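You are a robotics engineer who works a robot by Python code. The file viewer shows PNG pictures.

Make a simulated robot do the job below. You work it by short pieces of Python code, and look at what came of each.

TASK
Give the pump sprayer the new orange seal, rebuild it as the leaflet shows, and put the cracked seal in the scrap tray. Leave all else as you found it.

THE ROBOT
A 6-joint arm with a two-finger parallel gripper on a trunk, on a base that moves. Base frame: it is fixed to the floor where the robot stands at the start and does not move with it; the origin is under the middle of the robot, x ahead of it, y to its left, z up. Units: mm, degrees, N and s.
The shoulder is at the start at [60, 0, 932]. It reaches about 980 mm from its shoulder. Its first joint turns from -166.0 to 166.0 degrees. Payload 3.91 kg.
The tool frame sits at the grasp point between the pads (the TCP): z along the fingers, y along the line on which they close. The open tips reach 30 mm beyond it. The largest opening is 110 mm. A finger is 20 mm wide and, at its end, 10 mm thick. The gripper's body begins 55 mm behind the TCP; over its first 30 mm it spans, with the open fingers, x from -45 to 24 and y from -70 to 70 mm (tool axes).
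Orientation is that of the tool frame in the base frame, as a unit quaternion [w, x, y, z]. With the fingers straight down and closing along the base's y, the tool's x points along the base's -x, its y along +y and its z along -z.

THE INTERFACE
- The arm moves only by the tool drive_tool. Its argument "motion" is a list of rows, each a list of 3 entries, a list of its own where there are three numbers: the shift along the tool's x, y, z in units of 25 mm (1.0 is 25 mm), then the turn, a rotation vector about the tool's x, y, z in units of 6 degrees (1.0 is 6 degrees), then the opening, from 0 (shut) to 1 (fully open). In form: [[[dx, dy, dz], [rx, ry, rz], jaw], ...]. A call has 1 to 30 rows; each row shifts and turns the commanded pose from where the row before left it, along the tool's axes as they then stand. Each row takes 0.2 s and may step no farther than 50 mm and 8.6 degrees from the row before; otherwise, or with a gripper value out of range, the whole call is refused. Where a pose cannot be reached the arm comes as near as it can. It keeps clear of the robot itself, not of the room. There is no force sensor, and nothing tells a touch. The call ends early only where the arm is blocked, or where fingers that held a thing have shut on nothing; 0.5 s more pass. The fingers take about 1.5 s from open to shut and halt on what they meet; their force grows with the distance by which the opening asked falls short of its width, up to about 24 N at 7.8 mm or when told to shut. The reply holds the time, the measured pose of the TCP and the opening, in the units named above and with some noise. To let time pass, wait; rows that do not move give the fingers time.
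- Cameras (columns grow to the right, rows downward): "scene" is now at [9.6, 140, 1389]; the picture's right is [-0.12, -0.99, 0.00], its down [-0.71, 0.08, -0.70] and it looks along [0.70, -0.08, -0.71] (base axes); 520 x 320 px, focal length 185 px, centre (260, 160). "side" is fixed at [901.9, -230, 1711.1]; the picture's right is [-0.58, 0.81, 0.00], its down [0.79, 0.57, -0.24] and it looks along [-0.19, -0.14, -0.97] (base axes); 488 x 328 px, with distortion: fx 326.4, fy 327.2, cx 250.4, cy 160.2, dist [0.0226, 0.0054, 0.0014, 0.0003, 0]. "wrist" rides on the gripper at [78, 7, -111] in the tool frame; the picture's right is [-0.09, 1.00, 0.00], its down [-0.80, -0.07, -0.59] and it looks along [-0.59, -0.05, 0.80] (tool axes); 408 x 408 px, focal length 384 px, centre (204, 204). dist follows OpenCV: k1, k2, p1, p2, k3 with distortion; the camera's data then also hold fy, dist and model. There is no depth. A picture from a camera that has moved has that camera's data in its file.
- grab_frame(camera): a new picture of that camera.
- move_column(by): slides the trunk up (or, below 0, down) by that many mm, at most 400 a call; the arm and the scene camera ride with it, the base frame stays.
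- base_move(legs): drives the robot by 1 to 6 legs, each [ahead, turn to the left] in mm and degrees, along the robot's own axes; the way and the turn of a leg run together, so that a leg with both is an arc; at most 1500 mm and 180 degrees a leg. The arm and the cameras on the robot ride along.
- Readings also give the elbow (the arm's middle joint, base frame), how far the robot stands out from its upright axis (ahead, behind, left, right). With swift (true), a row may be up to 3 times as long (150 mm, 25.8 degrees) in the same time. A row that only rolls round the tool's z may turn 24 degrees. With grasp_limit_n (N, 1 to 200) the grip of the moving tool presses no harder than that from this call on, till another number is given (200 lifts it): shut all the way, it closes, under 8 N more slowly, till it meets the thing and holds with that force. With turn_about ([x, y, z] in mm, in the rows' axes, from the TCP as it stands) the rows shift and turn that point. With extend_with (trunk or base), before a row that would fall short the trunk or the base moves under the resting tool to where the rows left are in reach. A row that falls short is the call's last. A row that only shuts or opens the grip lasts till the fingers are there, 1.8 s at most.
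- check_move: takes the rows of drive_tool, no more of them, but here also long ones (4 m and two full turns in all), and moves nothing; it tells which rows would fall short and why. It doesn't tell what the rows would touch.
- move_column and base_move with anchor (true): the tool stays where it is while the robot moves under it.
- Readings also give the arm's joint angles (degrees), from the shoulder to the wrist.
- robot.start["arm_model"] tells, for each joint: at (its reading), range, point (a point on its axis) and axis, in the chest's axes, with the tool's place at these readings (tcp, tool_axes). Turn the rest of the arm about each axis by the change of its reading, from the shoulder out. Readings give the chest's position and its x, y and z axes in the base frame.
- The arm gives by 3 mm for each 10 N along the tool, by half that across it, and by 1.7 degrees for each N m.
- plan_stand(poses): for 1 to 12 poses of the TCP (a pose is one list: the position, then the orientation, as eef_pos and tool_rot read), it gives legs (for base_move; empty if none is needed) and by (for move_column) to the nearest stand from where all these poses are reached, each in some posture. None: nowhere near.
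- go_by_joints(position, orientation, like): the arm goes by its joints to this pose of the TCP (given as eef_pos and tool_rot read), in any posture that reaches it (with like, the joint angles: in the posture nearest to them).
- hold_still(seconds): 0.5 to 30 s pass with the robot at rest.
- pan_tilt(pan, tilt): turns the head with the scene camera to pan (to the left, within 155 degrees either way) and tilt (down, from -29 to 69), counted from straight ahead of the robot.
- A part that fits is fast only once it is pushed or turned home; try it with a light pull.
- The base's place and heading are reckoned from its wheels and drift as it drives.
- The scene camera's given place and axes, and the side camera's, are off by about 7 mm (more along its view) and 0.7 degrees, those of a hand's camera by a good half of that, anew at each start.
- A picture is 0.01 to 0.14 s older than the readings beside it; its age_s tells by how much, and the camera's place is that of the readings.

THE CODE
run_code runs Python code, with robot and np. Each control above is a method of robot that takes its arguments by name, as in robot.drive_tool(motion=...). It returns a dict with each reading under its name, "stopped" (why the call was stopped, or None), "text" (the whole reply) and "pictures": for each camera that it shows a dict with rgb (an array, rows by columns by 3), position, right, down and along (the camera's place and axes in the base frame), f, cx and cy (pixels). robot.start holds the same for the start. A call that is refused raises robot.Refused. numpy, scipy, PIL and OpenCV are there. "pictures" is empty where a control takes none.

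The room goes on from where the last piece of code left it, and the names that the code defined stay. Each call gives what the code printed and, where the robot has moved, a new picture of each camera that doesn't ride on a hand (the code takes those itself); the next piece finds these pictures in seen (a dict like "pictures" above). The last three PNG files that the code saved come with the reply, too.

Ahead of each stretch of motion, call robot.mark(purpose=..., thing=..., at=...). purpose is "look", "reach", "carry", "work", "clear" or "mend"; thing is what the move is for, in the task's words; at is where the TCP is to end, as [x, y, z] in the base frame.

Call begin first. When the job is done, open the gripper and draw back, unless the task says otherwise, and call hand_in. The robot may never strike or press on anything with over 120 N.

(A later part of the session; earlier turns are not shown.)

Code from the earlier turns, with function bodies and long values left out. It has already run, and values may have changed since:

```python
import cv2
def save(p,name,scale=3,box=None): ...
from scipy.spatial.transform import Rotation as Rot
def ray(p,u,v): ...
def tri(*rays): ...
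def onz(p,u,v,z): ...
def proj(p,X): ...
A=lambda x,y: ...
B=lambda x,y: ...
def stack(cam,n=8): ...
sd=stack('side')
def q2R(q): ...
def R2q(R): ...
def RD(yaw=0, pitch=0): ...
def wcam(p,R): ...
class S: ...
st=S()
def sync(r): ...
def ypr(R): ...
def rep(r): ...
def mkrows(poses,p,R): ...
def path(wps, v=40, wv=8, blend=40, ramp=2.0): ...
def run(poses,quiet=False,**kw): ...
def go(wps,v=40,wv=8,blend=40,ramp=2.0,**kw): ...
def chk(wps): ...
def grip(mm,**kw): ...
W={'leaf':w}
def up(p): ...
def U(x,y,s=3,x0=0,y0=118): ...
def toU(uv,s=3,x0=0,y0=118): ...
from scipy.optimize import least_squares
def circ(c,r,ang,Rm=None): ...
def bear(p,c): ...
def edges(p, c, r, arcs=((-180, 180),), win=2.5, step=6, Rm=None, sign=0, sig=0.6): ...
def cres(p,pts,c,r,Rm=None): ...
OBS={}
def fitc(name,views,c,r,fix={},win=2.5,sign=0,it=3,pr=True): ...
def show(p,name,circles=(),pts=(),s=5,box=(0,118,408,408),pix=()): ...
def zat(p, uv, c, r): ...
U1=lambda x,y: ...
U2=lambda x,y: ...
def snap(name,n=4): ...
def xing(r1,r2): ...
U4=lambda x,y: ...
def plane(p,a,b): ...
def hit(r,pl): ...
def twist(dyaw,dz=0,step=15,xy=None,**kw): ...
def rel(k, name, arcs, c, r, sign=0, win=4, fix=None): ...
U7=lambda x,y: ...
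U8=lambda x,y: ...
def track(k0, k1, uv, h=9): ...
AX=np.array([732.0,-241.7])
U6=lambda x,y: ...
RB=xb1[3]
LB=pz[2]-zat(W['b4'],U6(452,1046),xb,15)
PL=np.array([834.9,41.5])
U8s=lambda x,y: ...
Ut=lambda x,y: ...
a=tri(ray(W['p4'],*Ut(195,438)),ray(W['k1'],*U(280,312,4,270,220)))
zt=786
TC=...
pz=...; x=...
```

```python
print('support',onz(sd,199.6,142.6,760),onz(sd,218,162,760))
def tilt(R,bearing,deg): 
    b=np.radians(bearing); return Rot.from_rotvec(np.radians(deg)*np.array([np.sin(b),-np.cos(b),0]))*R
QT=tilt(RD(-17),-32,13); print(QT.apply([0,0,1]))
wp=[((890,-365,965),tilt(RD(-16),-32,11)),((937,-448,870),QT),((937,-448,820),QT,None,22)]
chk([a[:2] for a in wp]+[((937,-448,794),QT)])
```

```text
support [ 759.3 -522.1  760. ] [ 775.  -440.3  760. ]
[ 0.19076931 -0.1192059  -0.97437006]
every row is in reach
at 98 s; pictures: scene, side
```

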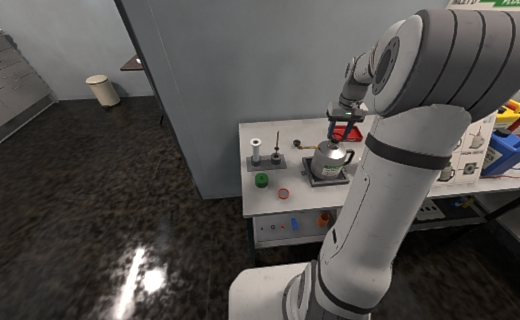

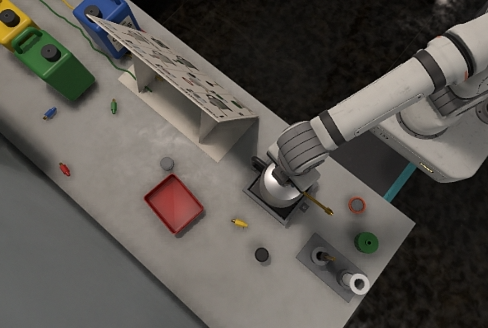

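```python
print(tri(ray(W['b'],*U(197,168,2)),ray(sd,219,122)))
r=go(wp,blend=60)
snap('s4'); show('s4','a.png',s=3,pts=list(TC))
```

```text
(array([ 736.8, -433. , 1024. ]), [2.2, 2.2])
t 100.8 pos [936.0, -447.6, 821.7] cmd [ 937. -448.  820.] ypr [-16.75 -12.71  -3.49] w 44.5 J [28.9, 60.1, 0.0, 47.6, 0.5, 59.1, -17.2] stop None
s4 tool [ 938.47 -447.27  821.35] [-16.72 -12.75  -3.44]
at 101 s; pictures: scene, side, a.png
```

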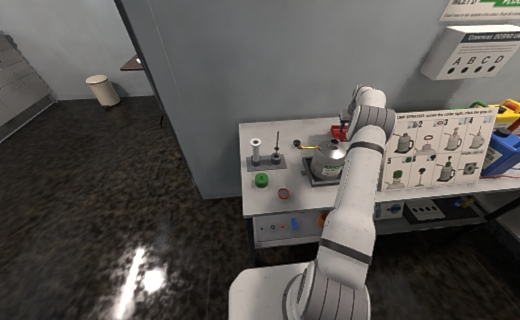

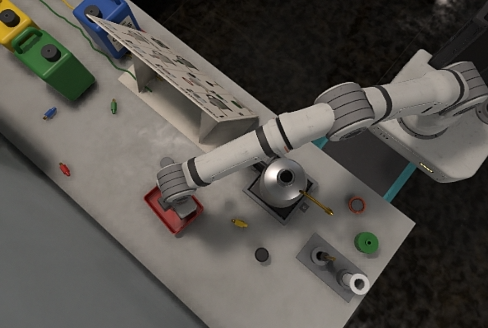

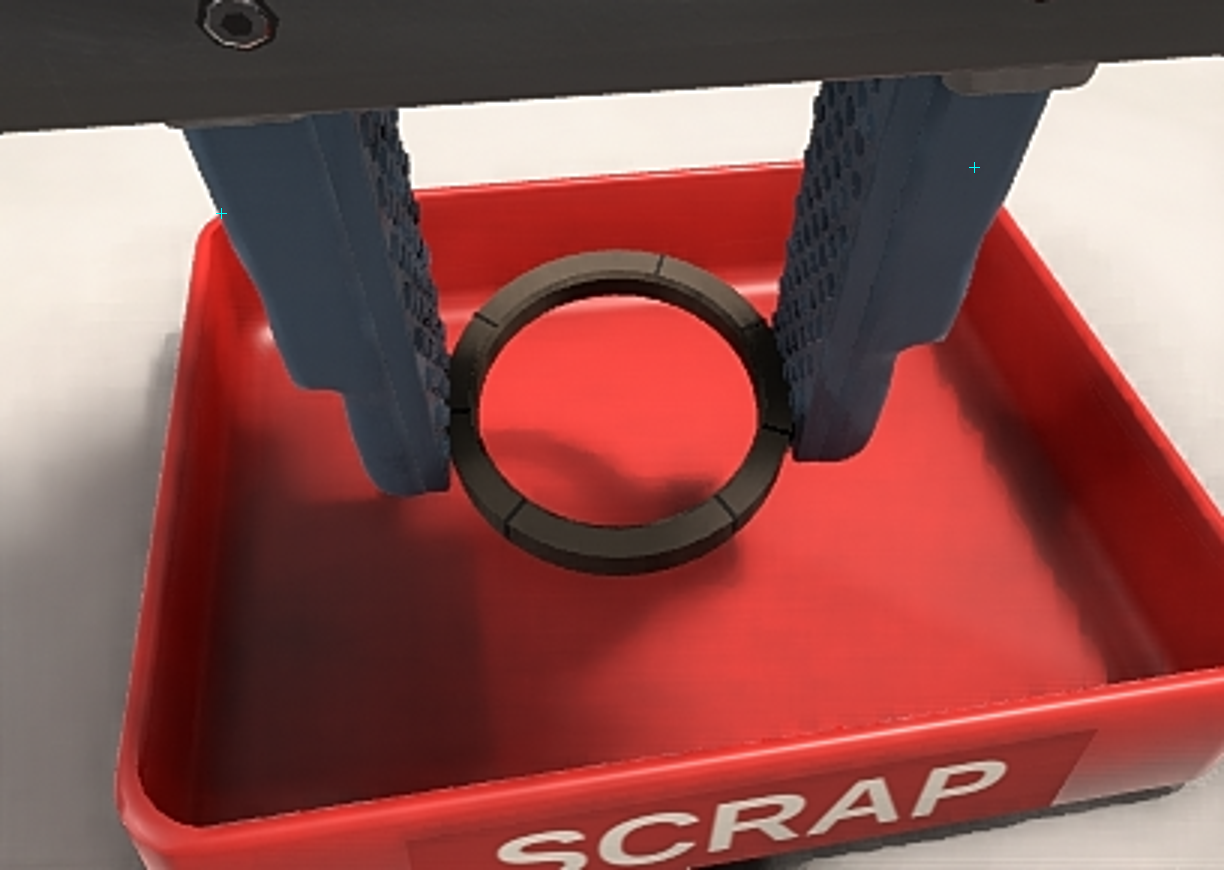

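```python
Q2=tilt(RD(-17),-32,9)
chk([((937,-449,792.5),Q2)])
r=go([((937,-449,792.5),Q2)],v=9)
robot.mark(purpose='clear',thing='cracked seal',at=[930,-442,870])
r=grip(58)
snap('s5')
SE=np.array([653.,-35])
robot.mark(purpose='reach',thing='new orange seal',at=[*SE,797])
wp=[((932,-444,860),QT,60),((850,-340,1010),RD(-15),62),((*SE,1010),RD(-15),62),((*SE,825),None,62,34)]
chk([(a[0],a[1] or RD(-15)) if False else (a[0],a[1] if a[1] is not None else RD(-15)) for a in wp])
r=go(wp,blend=60)
snap('n1'); show('s5','a.png',s=2); show('n1','b.png',s=4,box=(70,170,340,400))
```

```text
every row is in reach
t 102.0 pos [936.7, -449.8, 796.4] cmd [ 937.  -449.   792.5] ypr [-17.04  -8.76  -1.94] w 44.5 J [29.1, 65.6, 0.0, 40.2, 0.7, 65.4, -17.4] stop None
t 102.5 pos [936.7, -449.8, 796.5] cmd [ 937.  -449.   792.5] ypr [-17.05  -8.74  -1.82] w 57.4 J [29.1, 65.6, 0.0, 40.1, 0.9, 65.5, -17.4] stop None
s5 tool [ 937.29 -450.12  795.91] [-17.04  -8.76  -1.77]
every row is in reach
t 107.6 pos [654.2, -35.1, 826.6] cmd [653. -35. 825.] ypr [-15.06  -0.13  -0.1 ] w 60.6 J [-2.0, 11.9, 0.0, 133.5, -0.2, 34.4, 12.1] stop None
n1 tool [654.43 -34.6  827.  ] [-15.17  -0.14  -0.03]
at 108 s; pictures: scene, side, a.png, b.png
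```

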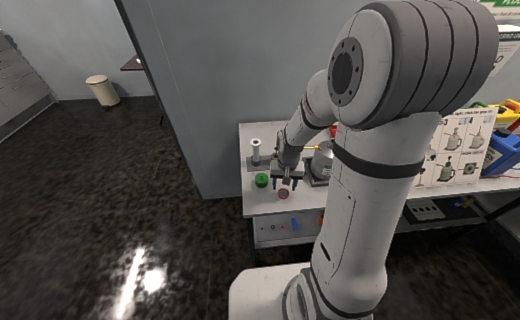

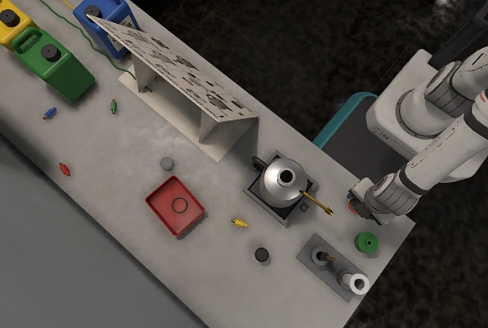

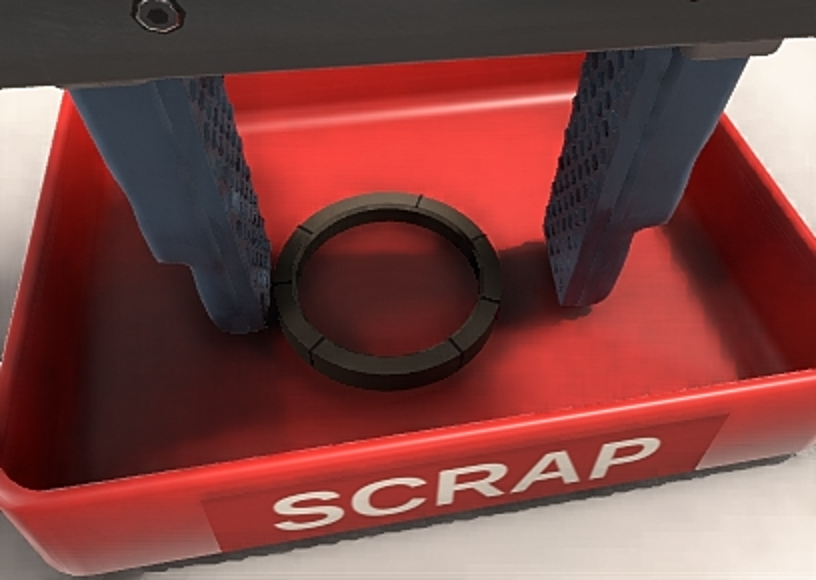

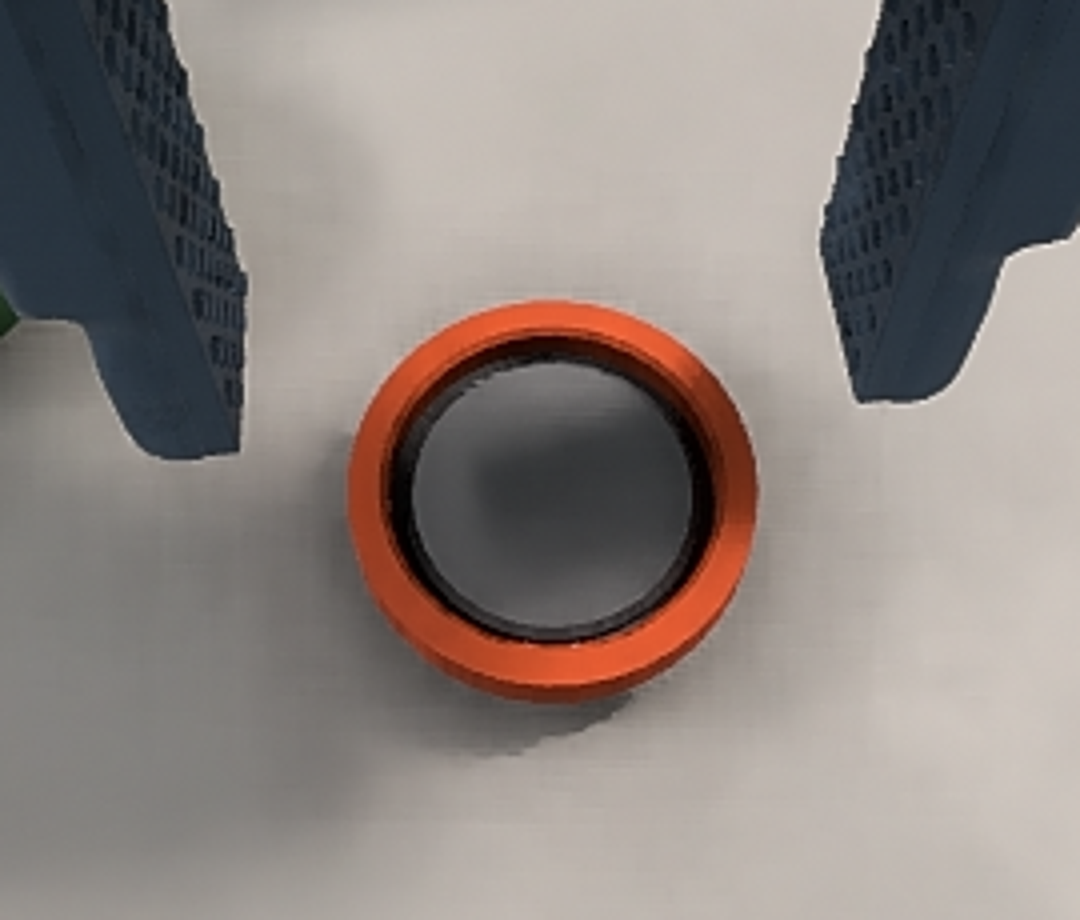

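```python
sdn=stack('side',4)
def redc(p):
    im=p['rgb'][165:245,135:215].astype(float); m=(im[...,0]>1.5*im[...,1]); m=cv2.morphologyEx(m.astype(np.uint8),cv2.MORPH_CLOSE,np.ones((7,7))); yy,xx=np.nonzero(m); return onz(p,135.5+xx.mean(),165.5+yy.mean(),787)
print('tray',redc(sd),redc(sdn))
pz=W['n1']['p']; c0=onz(W['n1'],*U(553,491,4,70,170),777)
x,t=rel('n1','newseal',[(80,280)],c0,23.3,win=3)
e=edges(W['n1'],x[:3],23.3,[(-60,60)],win=2,sign=-1); e=np.vstack([e,OBS['newseal','n1']])
s=least_squares(lambda c:cres(W['n1'],e,c,23.3),x[:3],loss='soft_l1',f_scale=.3); xs_=np.r_[s.x,23.3]; print(s.x,W['n1']['R'].inv().apply(s.x-pz))
x2=fitc('newseal2',{'n1':[(80,280)],'c3':[(100,260)],'c12':[(100,260)]},s.x,23.3,win=3)
print('bottom',zat(W['n1'],U(553,704,4,70,170),xs_,23.3))
show('n1','a.png',[xs_],s=8,box=(140,230,280,365))
```

```text
tray [ 947.6 -462.1  787. ] [ 949.6 -456.   787. ]
n1 newseal world [648.59 -34.36 773.66  23.3 ] tool [ 5.83 -1.27 53.33] n 34
[648.50307083 -34.33163462 773.79236679] [ 5.91906619 -1.26744415 53.19003283]
newseal2 [649.74 -34.81 770.94  23.68] n 55 med 0.21
bottom 767.5
at 108 s; pictures: a.png
```

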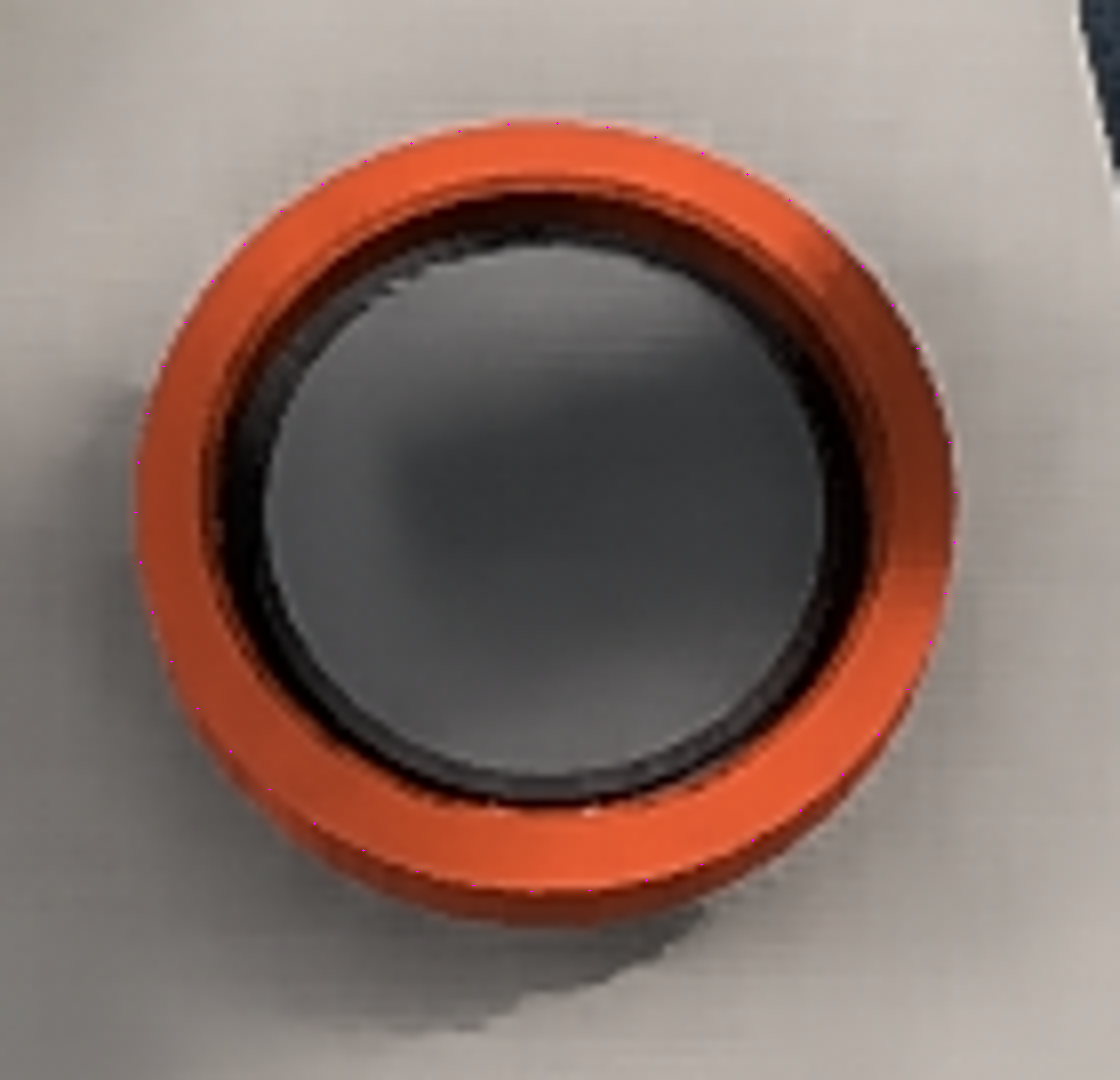

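```python
P=st.p+st.R.apply([5.3,-0.67,29.2]);print(P)
r=go([(P+[0,0,12],None,58),(P,None,56,7)],v=10,blend=6,ramp=1.5)
snap('n2')
def seal(k,z=24,arc=(80,280)):
    pz=W[k]['p']; x=fitc('newseal',{k:[arc]},pz+W[k]['R'].apply([.6,-.6,z]),23.3,fix={'r':23.3},win=4,pr=False)
    e=edges(W[k],x[:3],23.3,[(-60,60)],win=2.5,sign=-1); e=np.vstack([e,OBS['newseal',k]])
    s=least_squares(lambda c:cres(W[k],e,c,23.3),x[:3],loss='soft_l1',f_scale=.3); t=W[k]['R'].inv().apply(s.x-pz); print(k,'seal',s.x.round(2),'tool',t.round(2),len(e),np.median(np.abs(s.fun)).round(2)); return np.r_[s.x,23.3],t
x,t=seal('n2'); seal('s4',arc=(110,250))
show('n2','a.png',[x],s=5,box=(100,180,310,340))
```

```text
[647.70718436 -34.27542936 795.8       ]
t 109.1 pos [649.0, -33.4, 797.2] cmd [647.7 -34.3 795.8] ypr [-15.06  -0.11   0.02] w 56.6 J [-2.0, 15.3, 0.0, 135.5, -0.2, 29.1, 12.2] stop None
n2 tool [648.71 -32.51 798.32] [-15.11  -0.16  -0.02]
n2 seal [648.63 -32.62 774.59] tool [ 0.11 -0.12 23.74] 49 0.17
s4 seal [ 922.77 -441.42  815.96] tool [17.5   1.18  1.51] 18 0.4
at 109 s; pictures: scene, side, a.png
```

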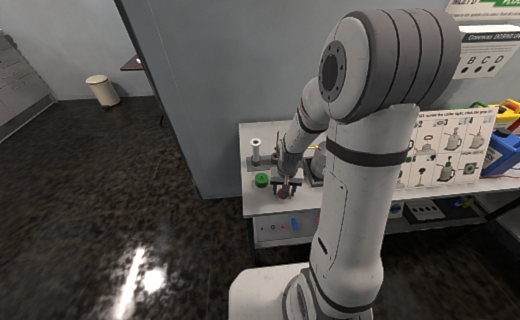

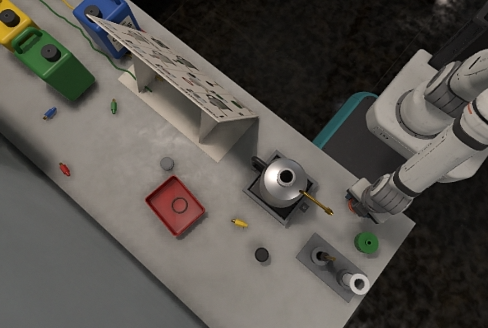

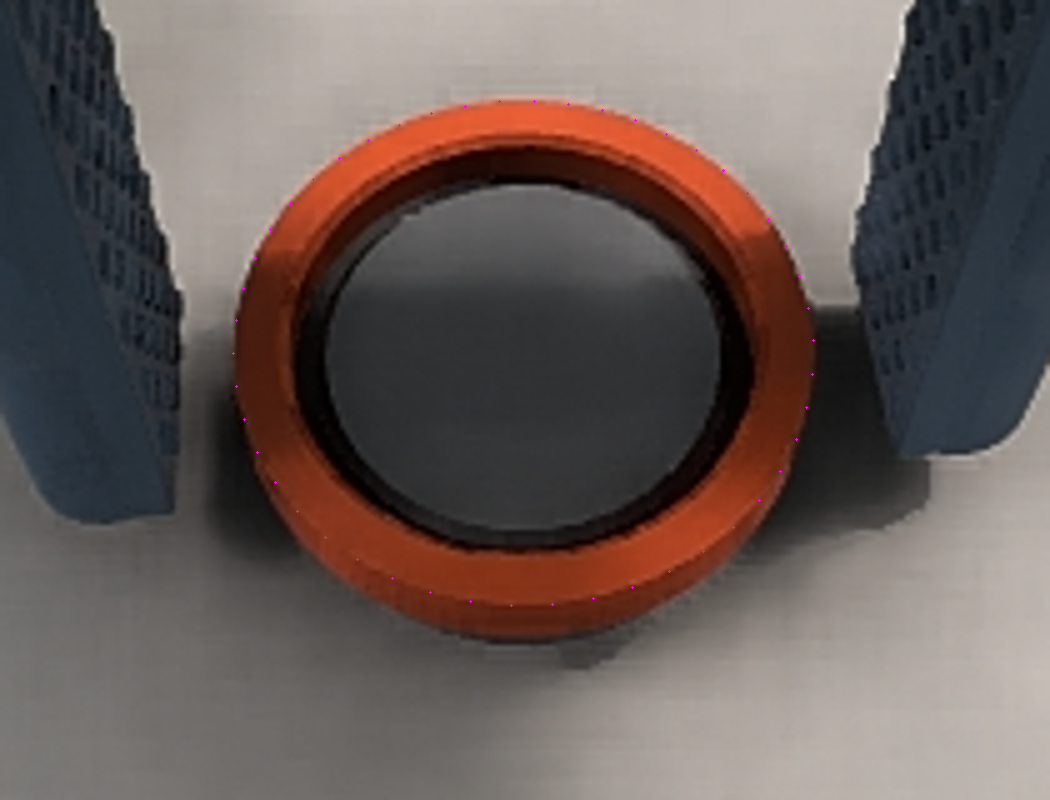

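```python
r=grip(0)
snap('n3'); x,t=seal('n3')
assert 42<r['width']<47
robot.mark(purpose='carry',thing='new orange seal',at=[731.6,-242,956])
p0=st.p.copy()
r=go([(p0+[0,0,14],None,None,9),((p0[0],p0[1],1015),),((731.6,-242,1015),),((731.6,-242,966),None,None,16)],blend=60)
snap('n4'); x,t=seal('n4')
pz=W['n4']['p']
xn,tn=rel('n4','neckbore',[(70,290)],(*pz[:2],929),15.74,sign=1,win=4)
x3,t3=rel('n4','tank_sh',[(-100,100)],(*pz[:2],891),52.7,sign=-1)
show('n4','a.png',[x,xn],s=7,box=(125,185,285,345))
```

```text
t 110.1 pos [649.3, -33.2, 796.8] cmd [647.7 -34.3 795.8] ypr [-15.06  -0.11   0.02] w 44.8 J [-2.0, 15.4, 0.0, 135.5, -0.3, 29.0, 12.3] stop None
n3 tool [648.98 -32.35 797.92] [-15.11  -0.15  -0.05]
n3 seal [648.76 -32.97 774.43] tool [ 0.11 -0.63 23.49] 52 0.16
t 113.9 pos [732.8, -241.7, 968.6] cmd [ 731.6 -242.   966. ] ypr [-15.06  -0.11   0.02] w 44.8 J [22.2, 16.0, 0.0, 100.8, -0.1, 63.1, -12.2] stop None
n4 tool [ 732.57 -241.88  967.21] [-15.18  -0.07  -0.09]
n4 seal [ 732.38 -242.52  943.7 ] tool [ 0.04 -0.63 23.51] 48 0.19
n4 neckbore world [ 733.04 -242.45  928.21   15.74] tool [-0.56 -0.36 39.  ] n 37
n4 tank_sh world [ 732.28 -242.27  891.05   52.7 ] tool [ 0.27 -0.34 76.16] n 24
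at 114 s; pictures: scene, side, a.png
```

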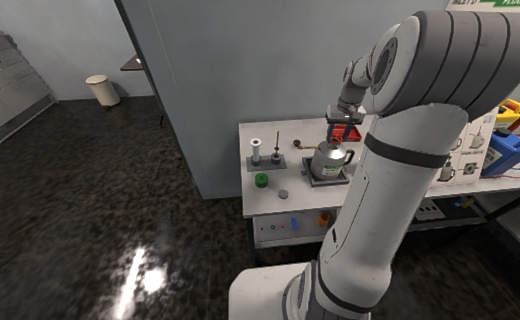

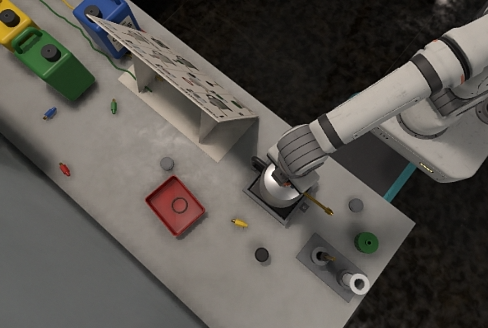

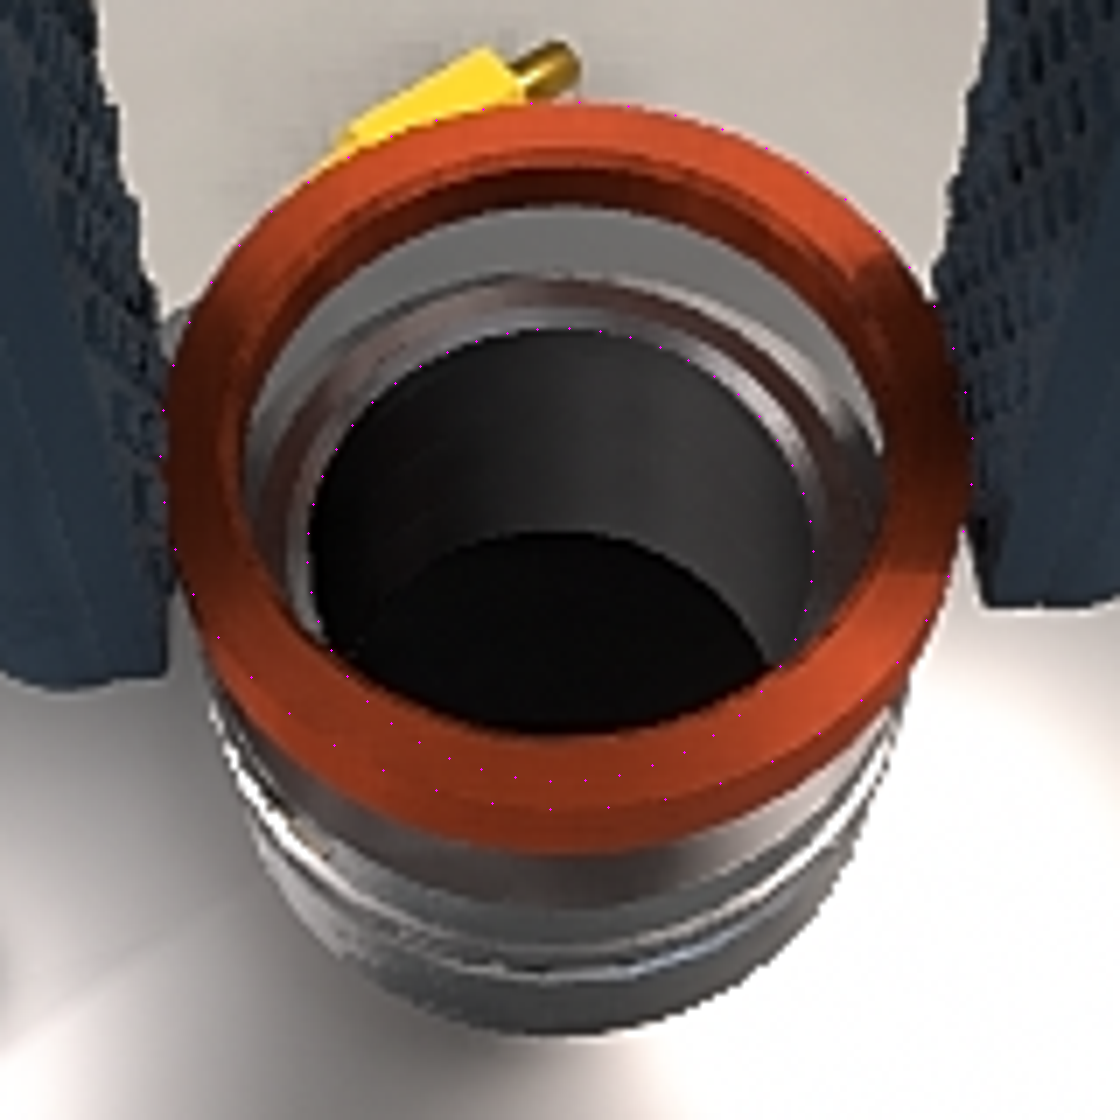

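```python
r=go([((731.6,-241.8,953.8),)],v=3,ramp=1)
snap('n5'); x,t=seal('n5')
pz=W['n5']['p']
xn,tn=rel('n5','neckbore',[(-180,180)],(*pz[:2],929),15.74,sign=1,win=4)
x3,t3=rel('n5','tank_sh',[(-100,100)],(*pz[:2],891),52.7,sign=-1)
save(np.hstack([up(W[k])[185:365,125:285] for k in ('s2','n5')]),'a.png',5)
```

```text
t 115.2 pos [730.9, -240.8, 957.8] cmd [ 731.6 -241.8  953.8] ypr [-15.06  -0.26  -0.2 ] w 44.8 J [22.2, 16.4, 0.0, 101.9, -0.2, 61.3, -12.1] stop None
n5 tool [ 731.21 -241.29  956.27] [-15.14  -0.26  -0.12]
n5 seal [ 731.08 -241.94  932.82] tool [ 0.07 -0.61 23.45] 47 0.2
n5 neckbore world [ 732.01 -241.98  928.49   15.74] tool [-0.83 -0.4  27.78] n 57
n5 tank_sh world [ 731.75 -241.82  890.67   52.7 ] tool [-0.36 -0.23 65.6 ] n 26
at 115 s; pictures: scene, side, a.png
```

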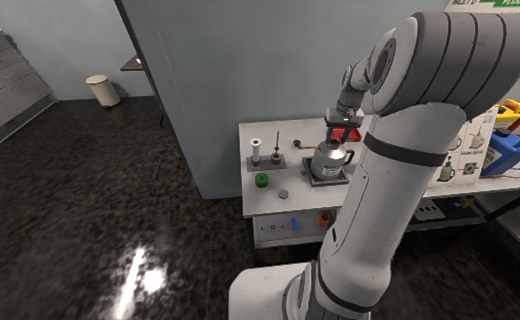

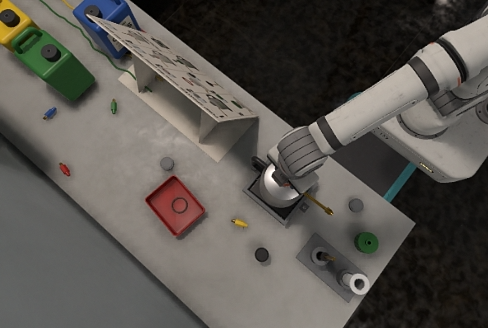

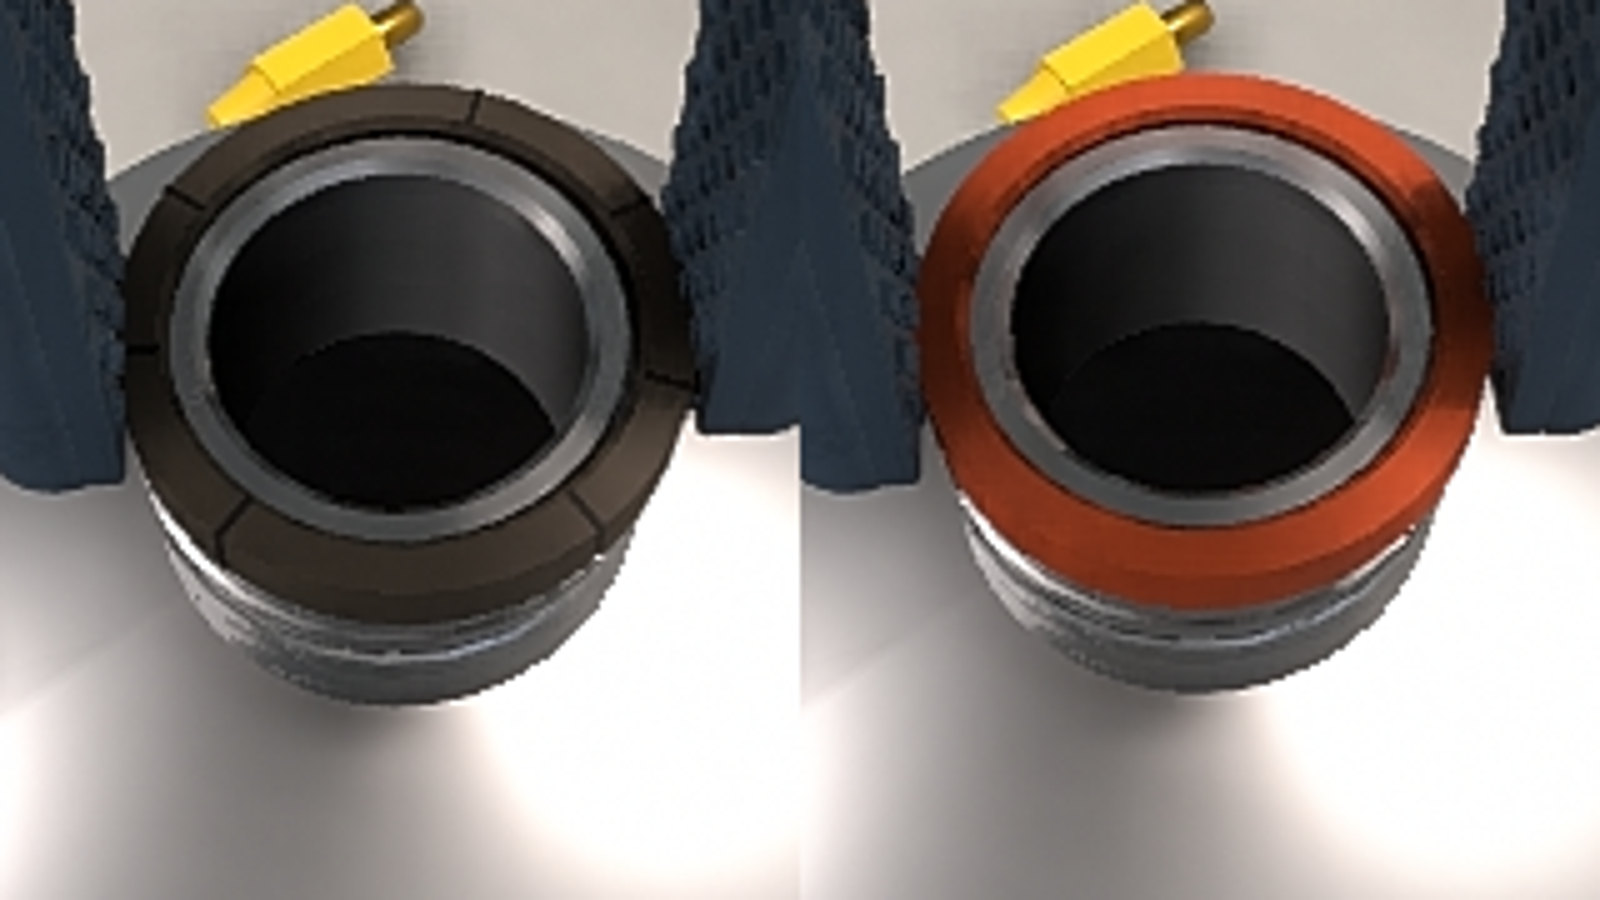

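```python
robot.mark(purpose='clear',thing='new orange seal',at=[731.6,-241.8,1000])
r=run([(np.array([731.6,-241.8,955.]),st.R,0.0),(np.array([731.6,-241.8,955.]),st.R,59/110)])
snap('n6'); x,t=seal('n6')
robot.mark(purpose='reach',thing='barrel of the pump sprayer',at=[*PL,908])
r=go([((731.6,-241.8,1020),None,59,30),((*PL,1025),RD(-10),59),((*PL,925),None,59,30),((*PL,908),None,59,12)],blend=45)
snap('b8'); xb,tb=rel('b8','bore',[(-180,180)],W['b8']['p']-[0,.7,24],RB,sign=1,win=5)
save(np.hstack([up(W[k])[175:385,105:305] for k in ('n6','b8')]),'a.png',4)
```

```text
t 116.1 pos [731.1, -242.1, 955.5] cmd [ 731.6 -241.8  955. ] ypr [-15.29  -0.3    0.39] w 59.5 J [22.4, 16.5, 0.0, 102.0, 0.4, 61.3, -12.5] stop None
n6 tool [ 730.81 -240.6   955.55] [-15.05  -0.28   0.29]
n6 seal [ 730.54 -240.93  933.77] tool [ 0.29 -0.5  21.77] 50 0.12
t 119.6 pos [835.9, 39.9, 909.6] cmd [834.9  41.5 908. ] ypr [-10.33   0.12   0.1 ] w 59.5 J [-10.9, 26.0, 0.0, 95.2, 0.1, 58.7, 15.9] stop None
b8 tool [836.95  39.95 908.55] [-10.15   0.03   0.02]
b8 bore world [836.73  39.71 884.51  11.71] tool [ 0.16 -0.29 24.04] n 60
at 120 s; pictures: scene, side, a.png
```

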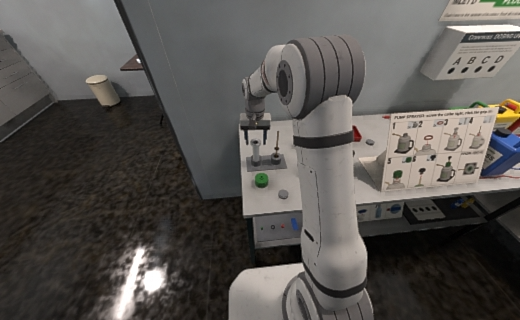

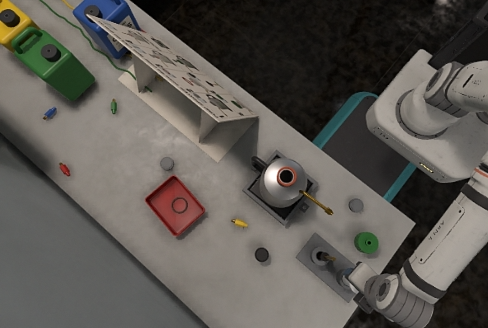

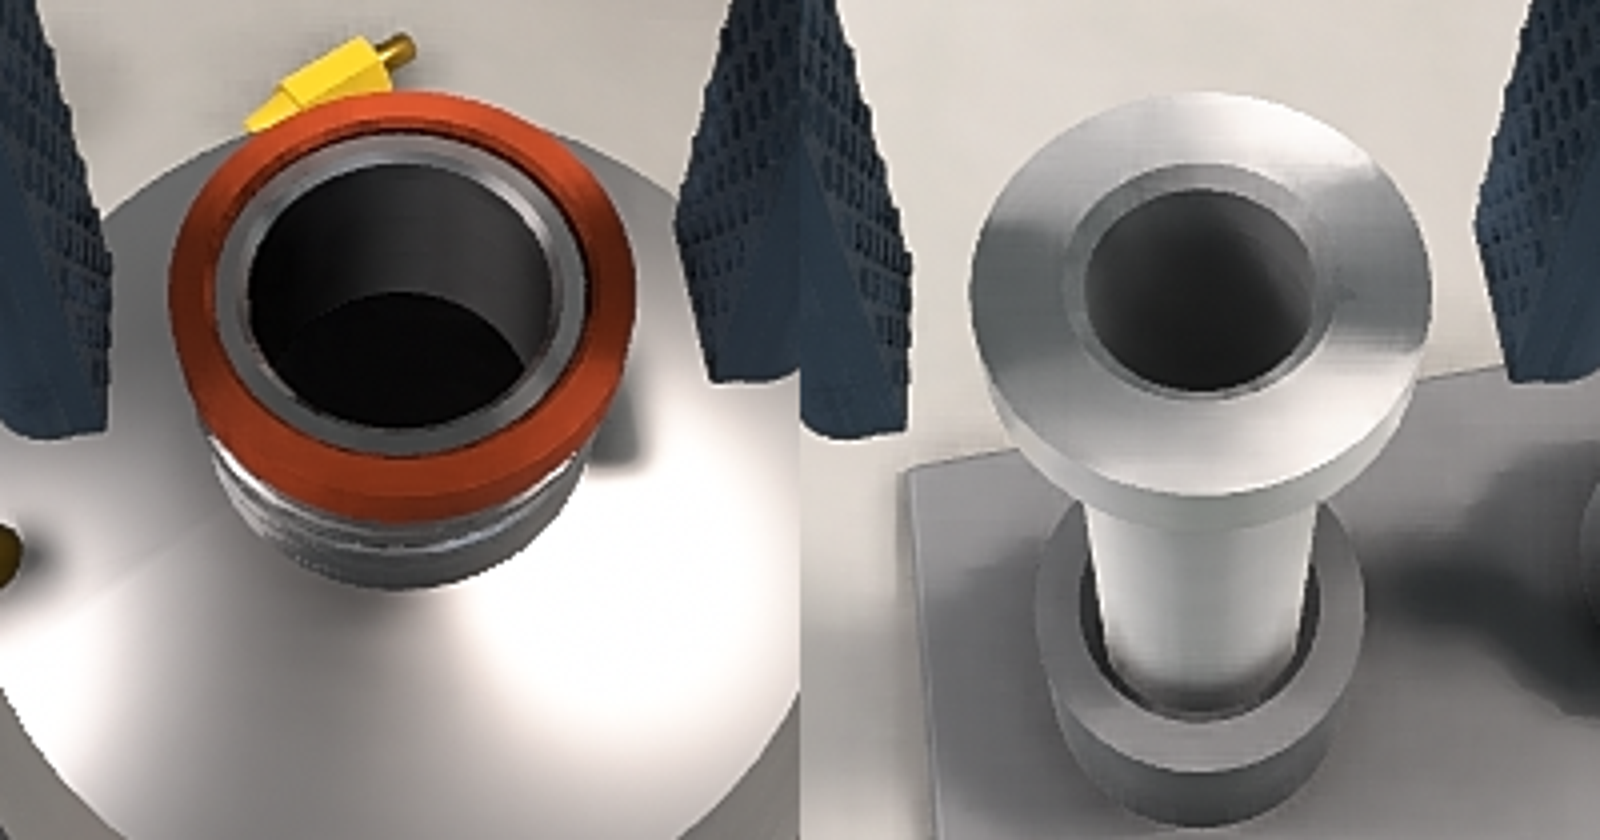

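```python
r=grip(0); assert 42<r['width']<47
AX=np.array([731.7,-241.7])
robot.mark(purpose='carry',thing='barrel of the pump sprayer',at=[*AX,963.5])
r=go([((*PL,950),None,None,14),((*PL,1100),),((752,-70,1118),),((*AX,1118),),((*AX,1086),None,None,14)],blend=60)
snap('b9'); pz=W['b9']['p']
xb,tb=rel('b9','bore',[(-180,180)],pz-[0,.7,24],RB,sign=1,win=3)
LB2=LB-0.8
bb,tbb=rel('b9','bbot',[(-50,50)],(*xb[:2],pz[2]-LB2),15,fix={'z':pz[2]-LB2,'r':15},sign=-1,win=2)
c2,tc2=rel('b9','newseal',[(-130,-70),(70,130)],(*pz[:2],933),23.3,fix={'z':933},win=3.5)
x3,t3=rel('b9','tank_sh',[(-130,-60),(60,130)],(*pz[:2],891),52.7,sign=-1,fix={'z':891})
show('b9','a.png',[xb,bb,c2,x3],s=6,box=(120,190,290,408))
```

```text
t 120.8 pos [836.0, 40.0, 909.6] cmd [834.9  41.5 908. ] ypr [-1.033e+01  1.100e-01 -1.000e-02] w 44.1 J [-10.9, 26.1, 0.0, 95.1, 0.0, 58.8, 15.9] stop None
t 125.0 pos [731.0, -243.7, 1088.1] cmd [ 731.7 -241.7 1086. ] ypr [-1.033e+01  1.100e-01 -1.000e-02] w 44.1 J [22.4, 12.5, 0.0, 86.7, 0.0, 80.8, -17.4] stop None
b9 tool [ 731.5  -243.96 1087.29] [-10.2    0.     0.06]
b9 bore world [ 731.31 -244.48 1063.27   11.71] tool [ 0.09 -0.57 24.02] n 59
b9 bbot world [ 730.6  -244.44  944.45   15.  ] tool [  0.79  -0.77 142.84] n 17
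b9 newseal world [ 731.21 -242.92  933.     23.3 ] tool [  0.46   0.81 154.29] n 20
b9 tank_sh world [ 731.13 -242.84  891.     52.57] tool [  0.55   0.83 196.29] n 20
at 125 s; pictures: scene, side, a.png
```

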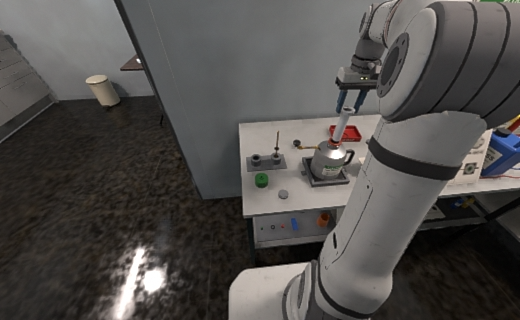

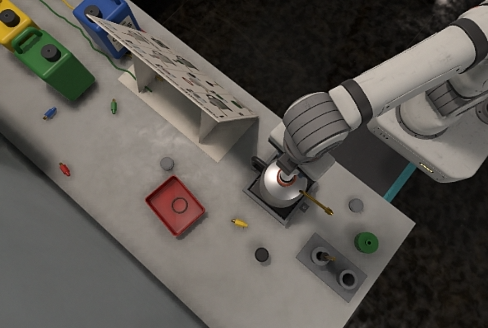

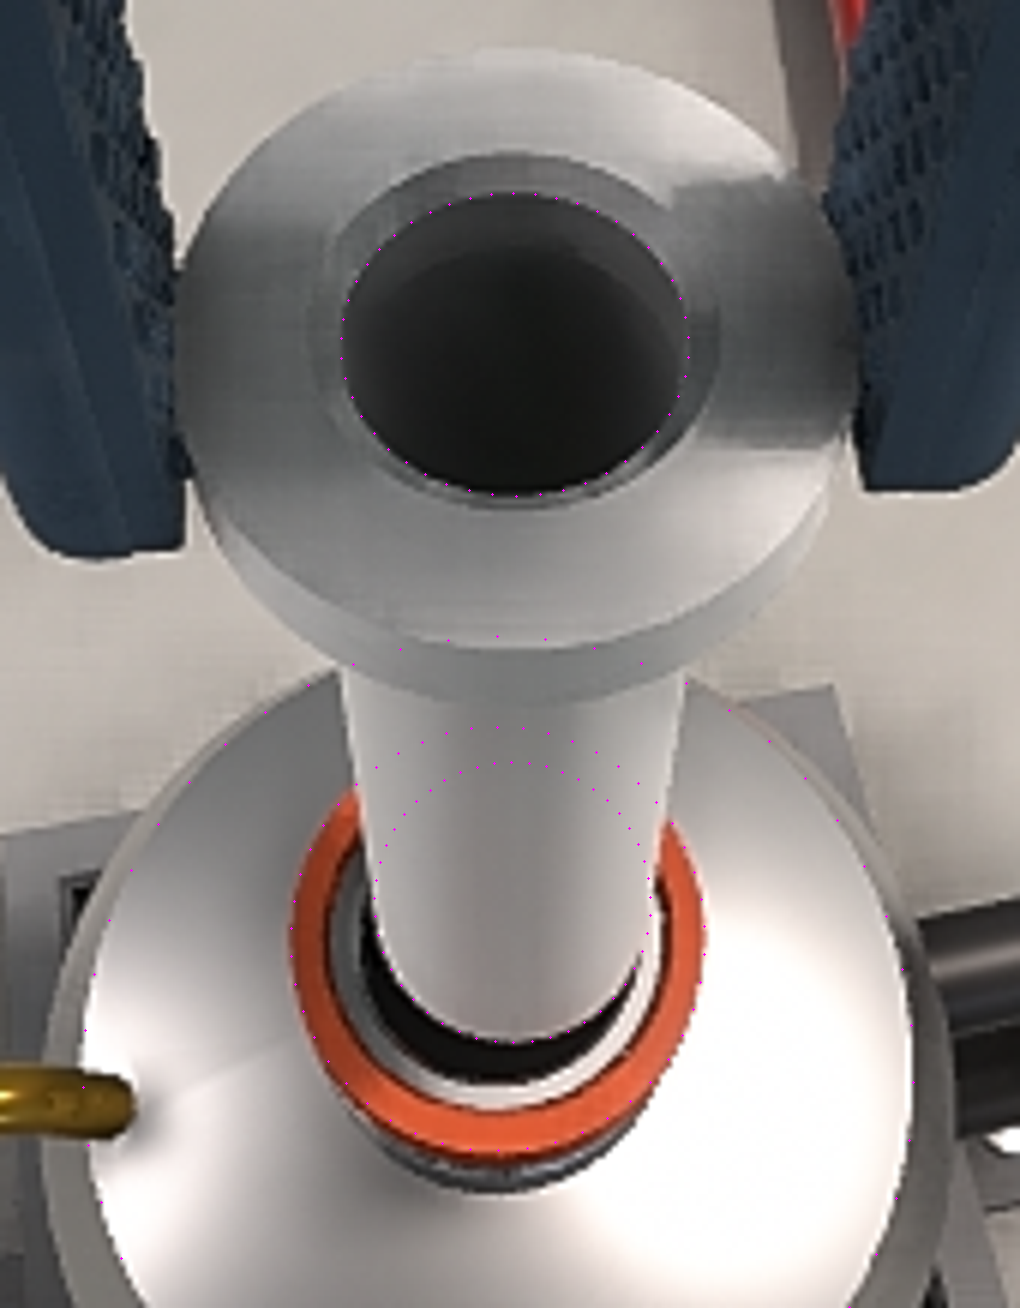

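```python
AB=np.array([732.2,-240.3])
r=go([((*AB,1082),None,None,3),((*AB,1064),None,None,4)],blend=0,ramp=1)
snap('b10'); pz=W['b10']['p']
xb,tb=rel('b10','bore',[(-180,180)],pz-[0,.7,24],RB,sign=1,win=3)
c2,tc2=rel('b10','newseal',[(-130,-70),(70,130)],(*pz[:2],933),23.3,fix={'z':933},win=3.5)
x3,t3=rel('b10','tank_sh',[(-130,-60),(60,130)],(*pz[:2],891),52.7,sign=-1,fix={'z':891})
show('b10','a.png',[xb,c2,x3],s=5,box=(120,190,290,408))
```

```text
t 126.8 pos [731.9, -241.2, 1066.5] cmd [ 732.2 -240.3 1064. ] ypr [-1.033e+01  1.100e-01 -1.000e-02] w 44.1 J [22.2, 12.7, 0.0, 89.6, 0.0, 77.7, -17.1] stop None
b10 tool [ 732.43 -240.96 1065.15] [-10.16   0.1    0.07]
b10 bore world [ 732.24 -241.48 1041.05   11.71] tool [ 0.05 -0.58 24.11] n 59
b10 newseal world [ 730.75 -241.68  933.     23.16] tool [  1.3   -1.16 132.16] n 18
b10 tank_sh world [ 730.82 -241.58  891.     52.35] tool [  1.17  -1.1  174.16] n 18
at 127 s; pictures: scene, side, a.png
```

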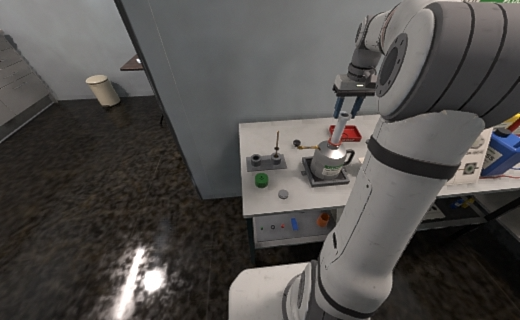

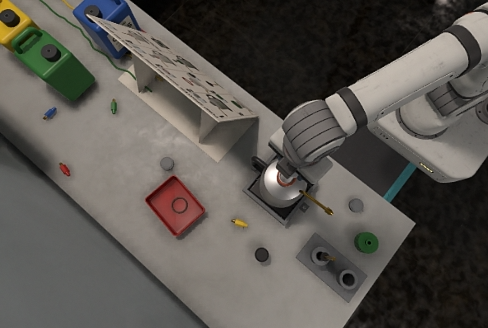

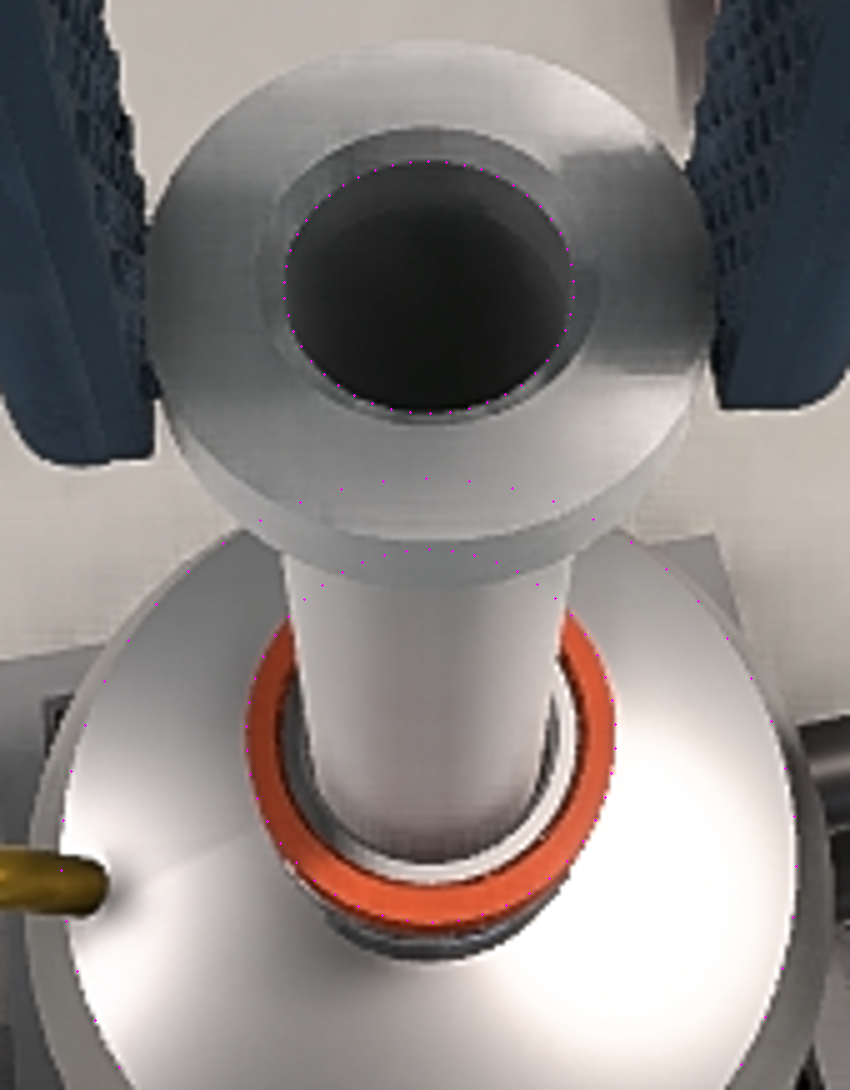

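```python
AB=np.array([731.6,-240.7])
r=go([((*AB,975),None,None,16),((*AB,961.5),None,None,4)],blend=0,ramp=1.5)
snap('b11')
for k in ('b2','b11'):
    pz=W[k]['p']
    xb,tb=rel(k,'bore',[(-180,180)],pz-[0,.7,24],RB,sign=1,win=3)
    x3,t3=rel(k,'tank_sh',[(-100,100)],(*pz[:2],891),52.7,sign=-1); print('bore over shoulder',t3[2]-tb[2])
save(np.hstack([up(W[k])[185:365,125:285] for k in ('b2','b11')]),'a.png',5)
```

```text
t 129.2 pos [731.6, -240.4, 965.2] cmd [ 731.6 -240.7  961.5] ypr [-10.33   0.     0.  ] w 44.1 J [22.2, 16.2, 0.0, 100.9, 0.0, 62.9, -17.2] stop None
b11 tool [ 732.39 -241.82  966.  ] [-10.21  -0.07  -0.06]
b2 bore world [ 732.73 -243.13  940.21   11.71] tool [ 0.88 -0.53 24.84] n 58
b2 tank_sh world [ 733.3  -242.65  890.81   52.7 ] tool [5.000e-01 4.000e-02 7.425e+01] n 24
bore over shoulder 49.40173947049735
b11 bore world [ 732.16 -242.39  942.11   11.71] tool [ 0.16 -0.59 23.9 ] n 58
b11 tank_sh world [ 732.6  -242.16  891.63   52.7 ] tool [-0.18 -0.23 74.37] n 25
bore over shoulder 50.47805082435269
at 129 s; pictures: scene, side, a.png
```

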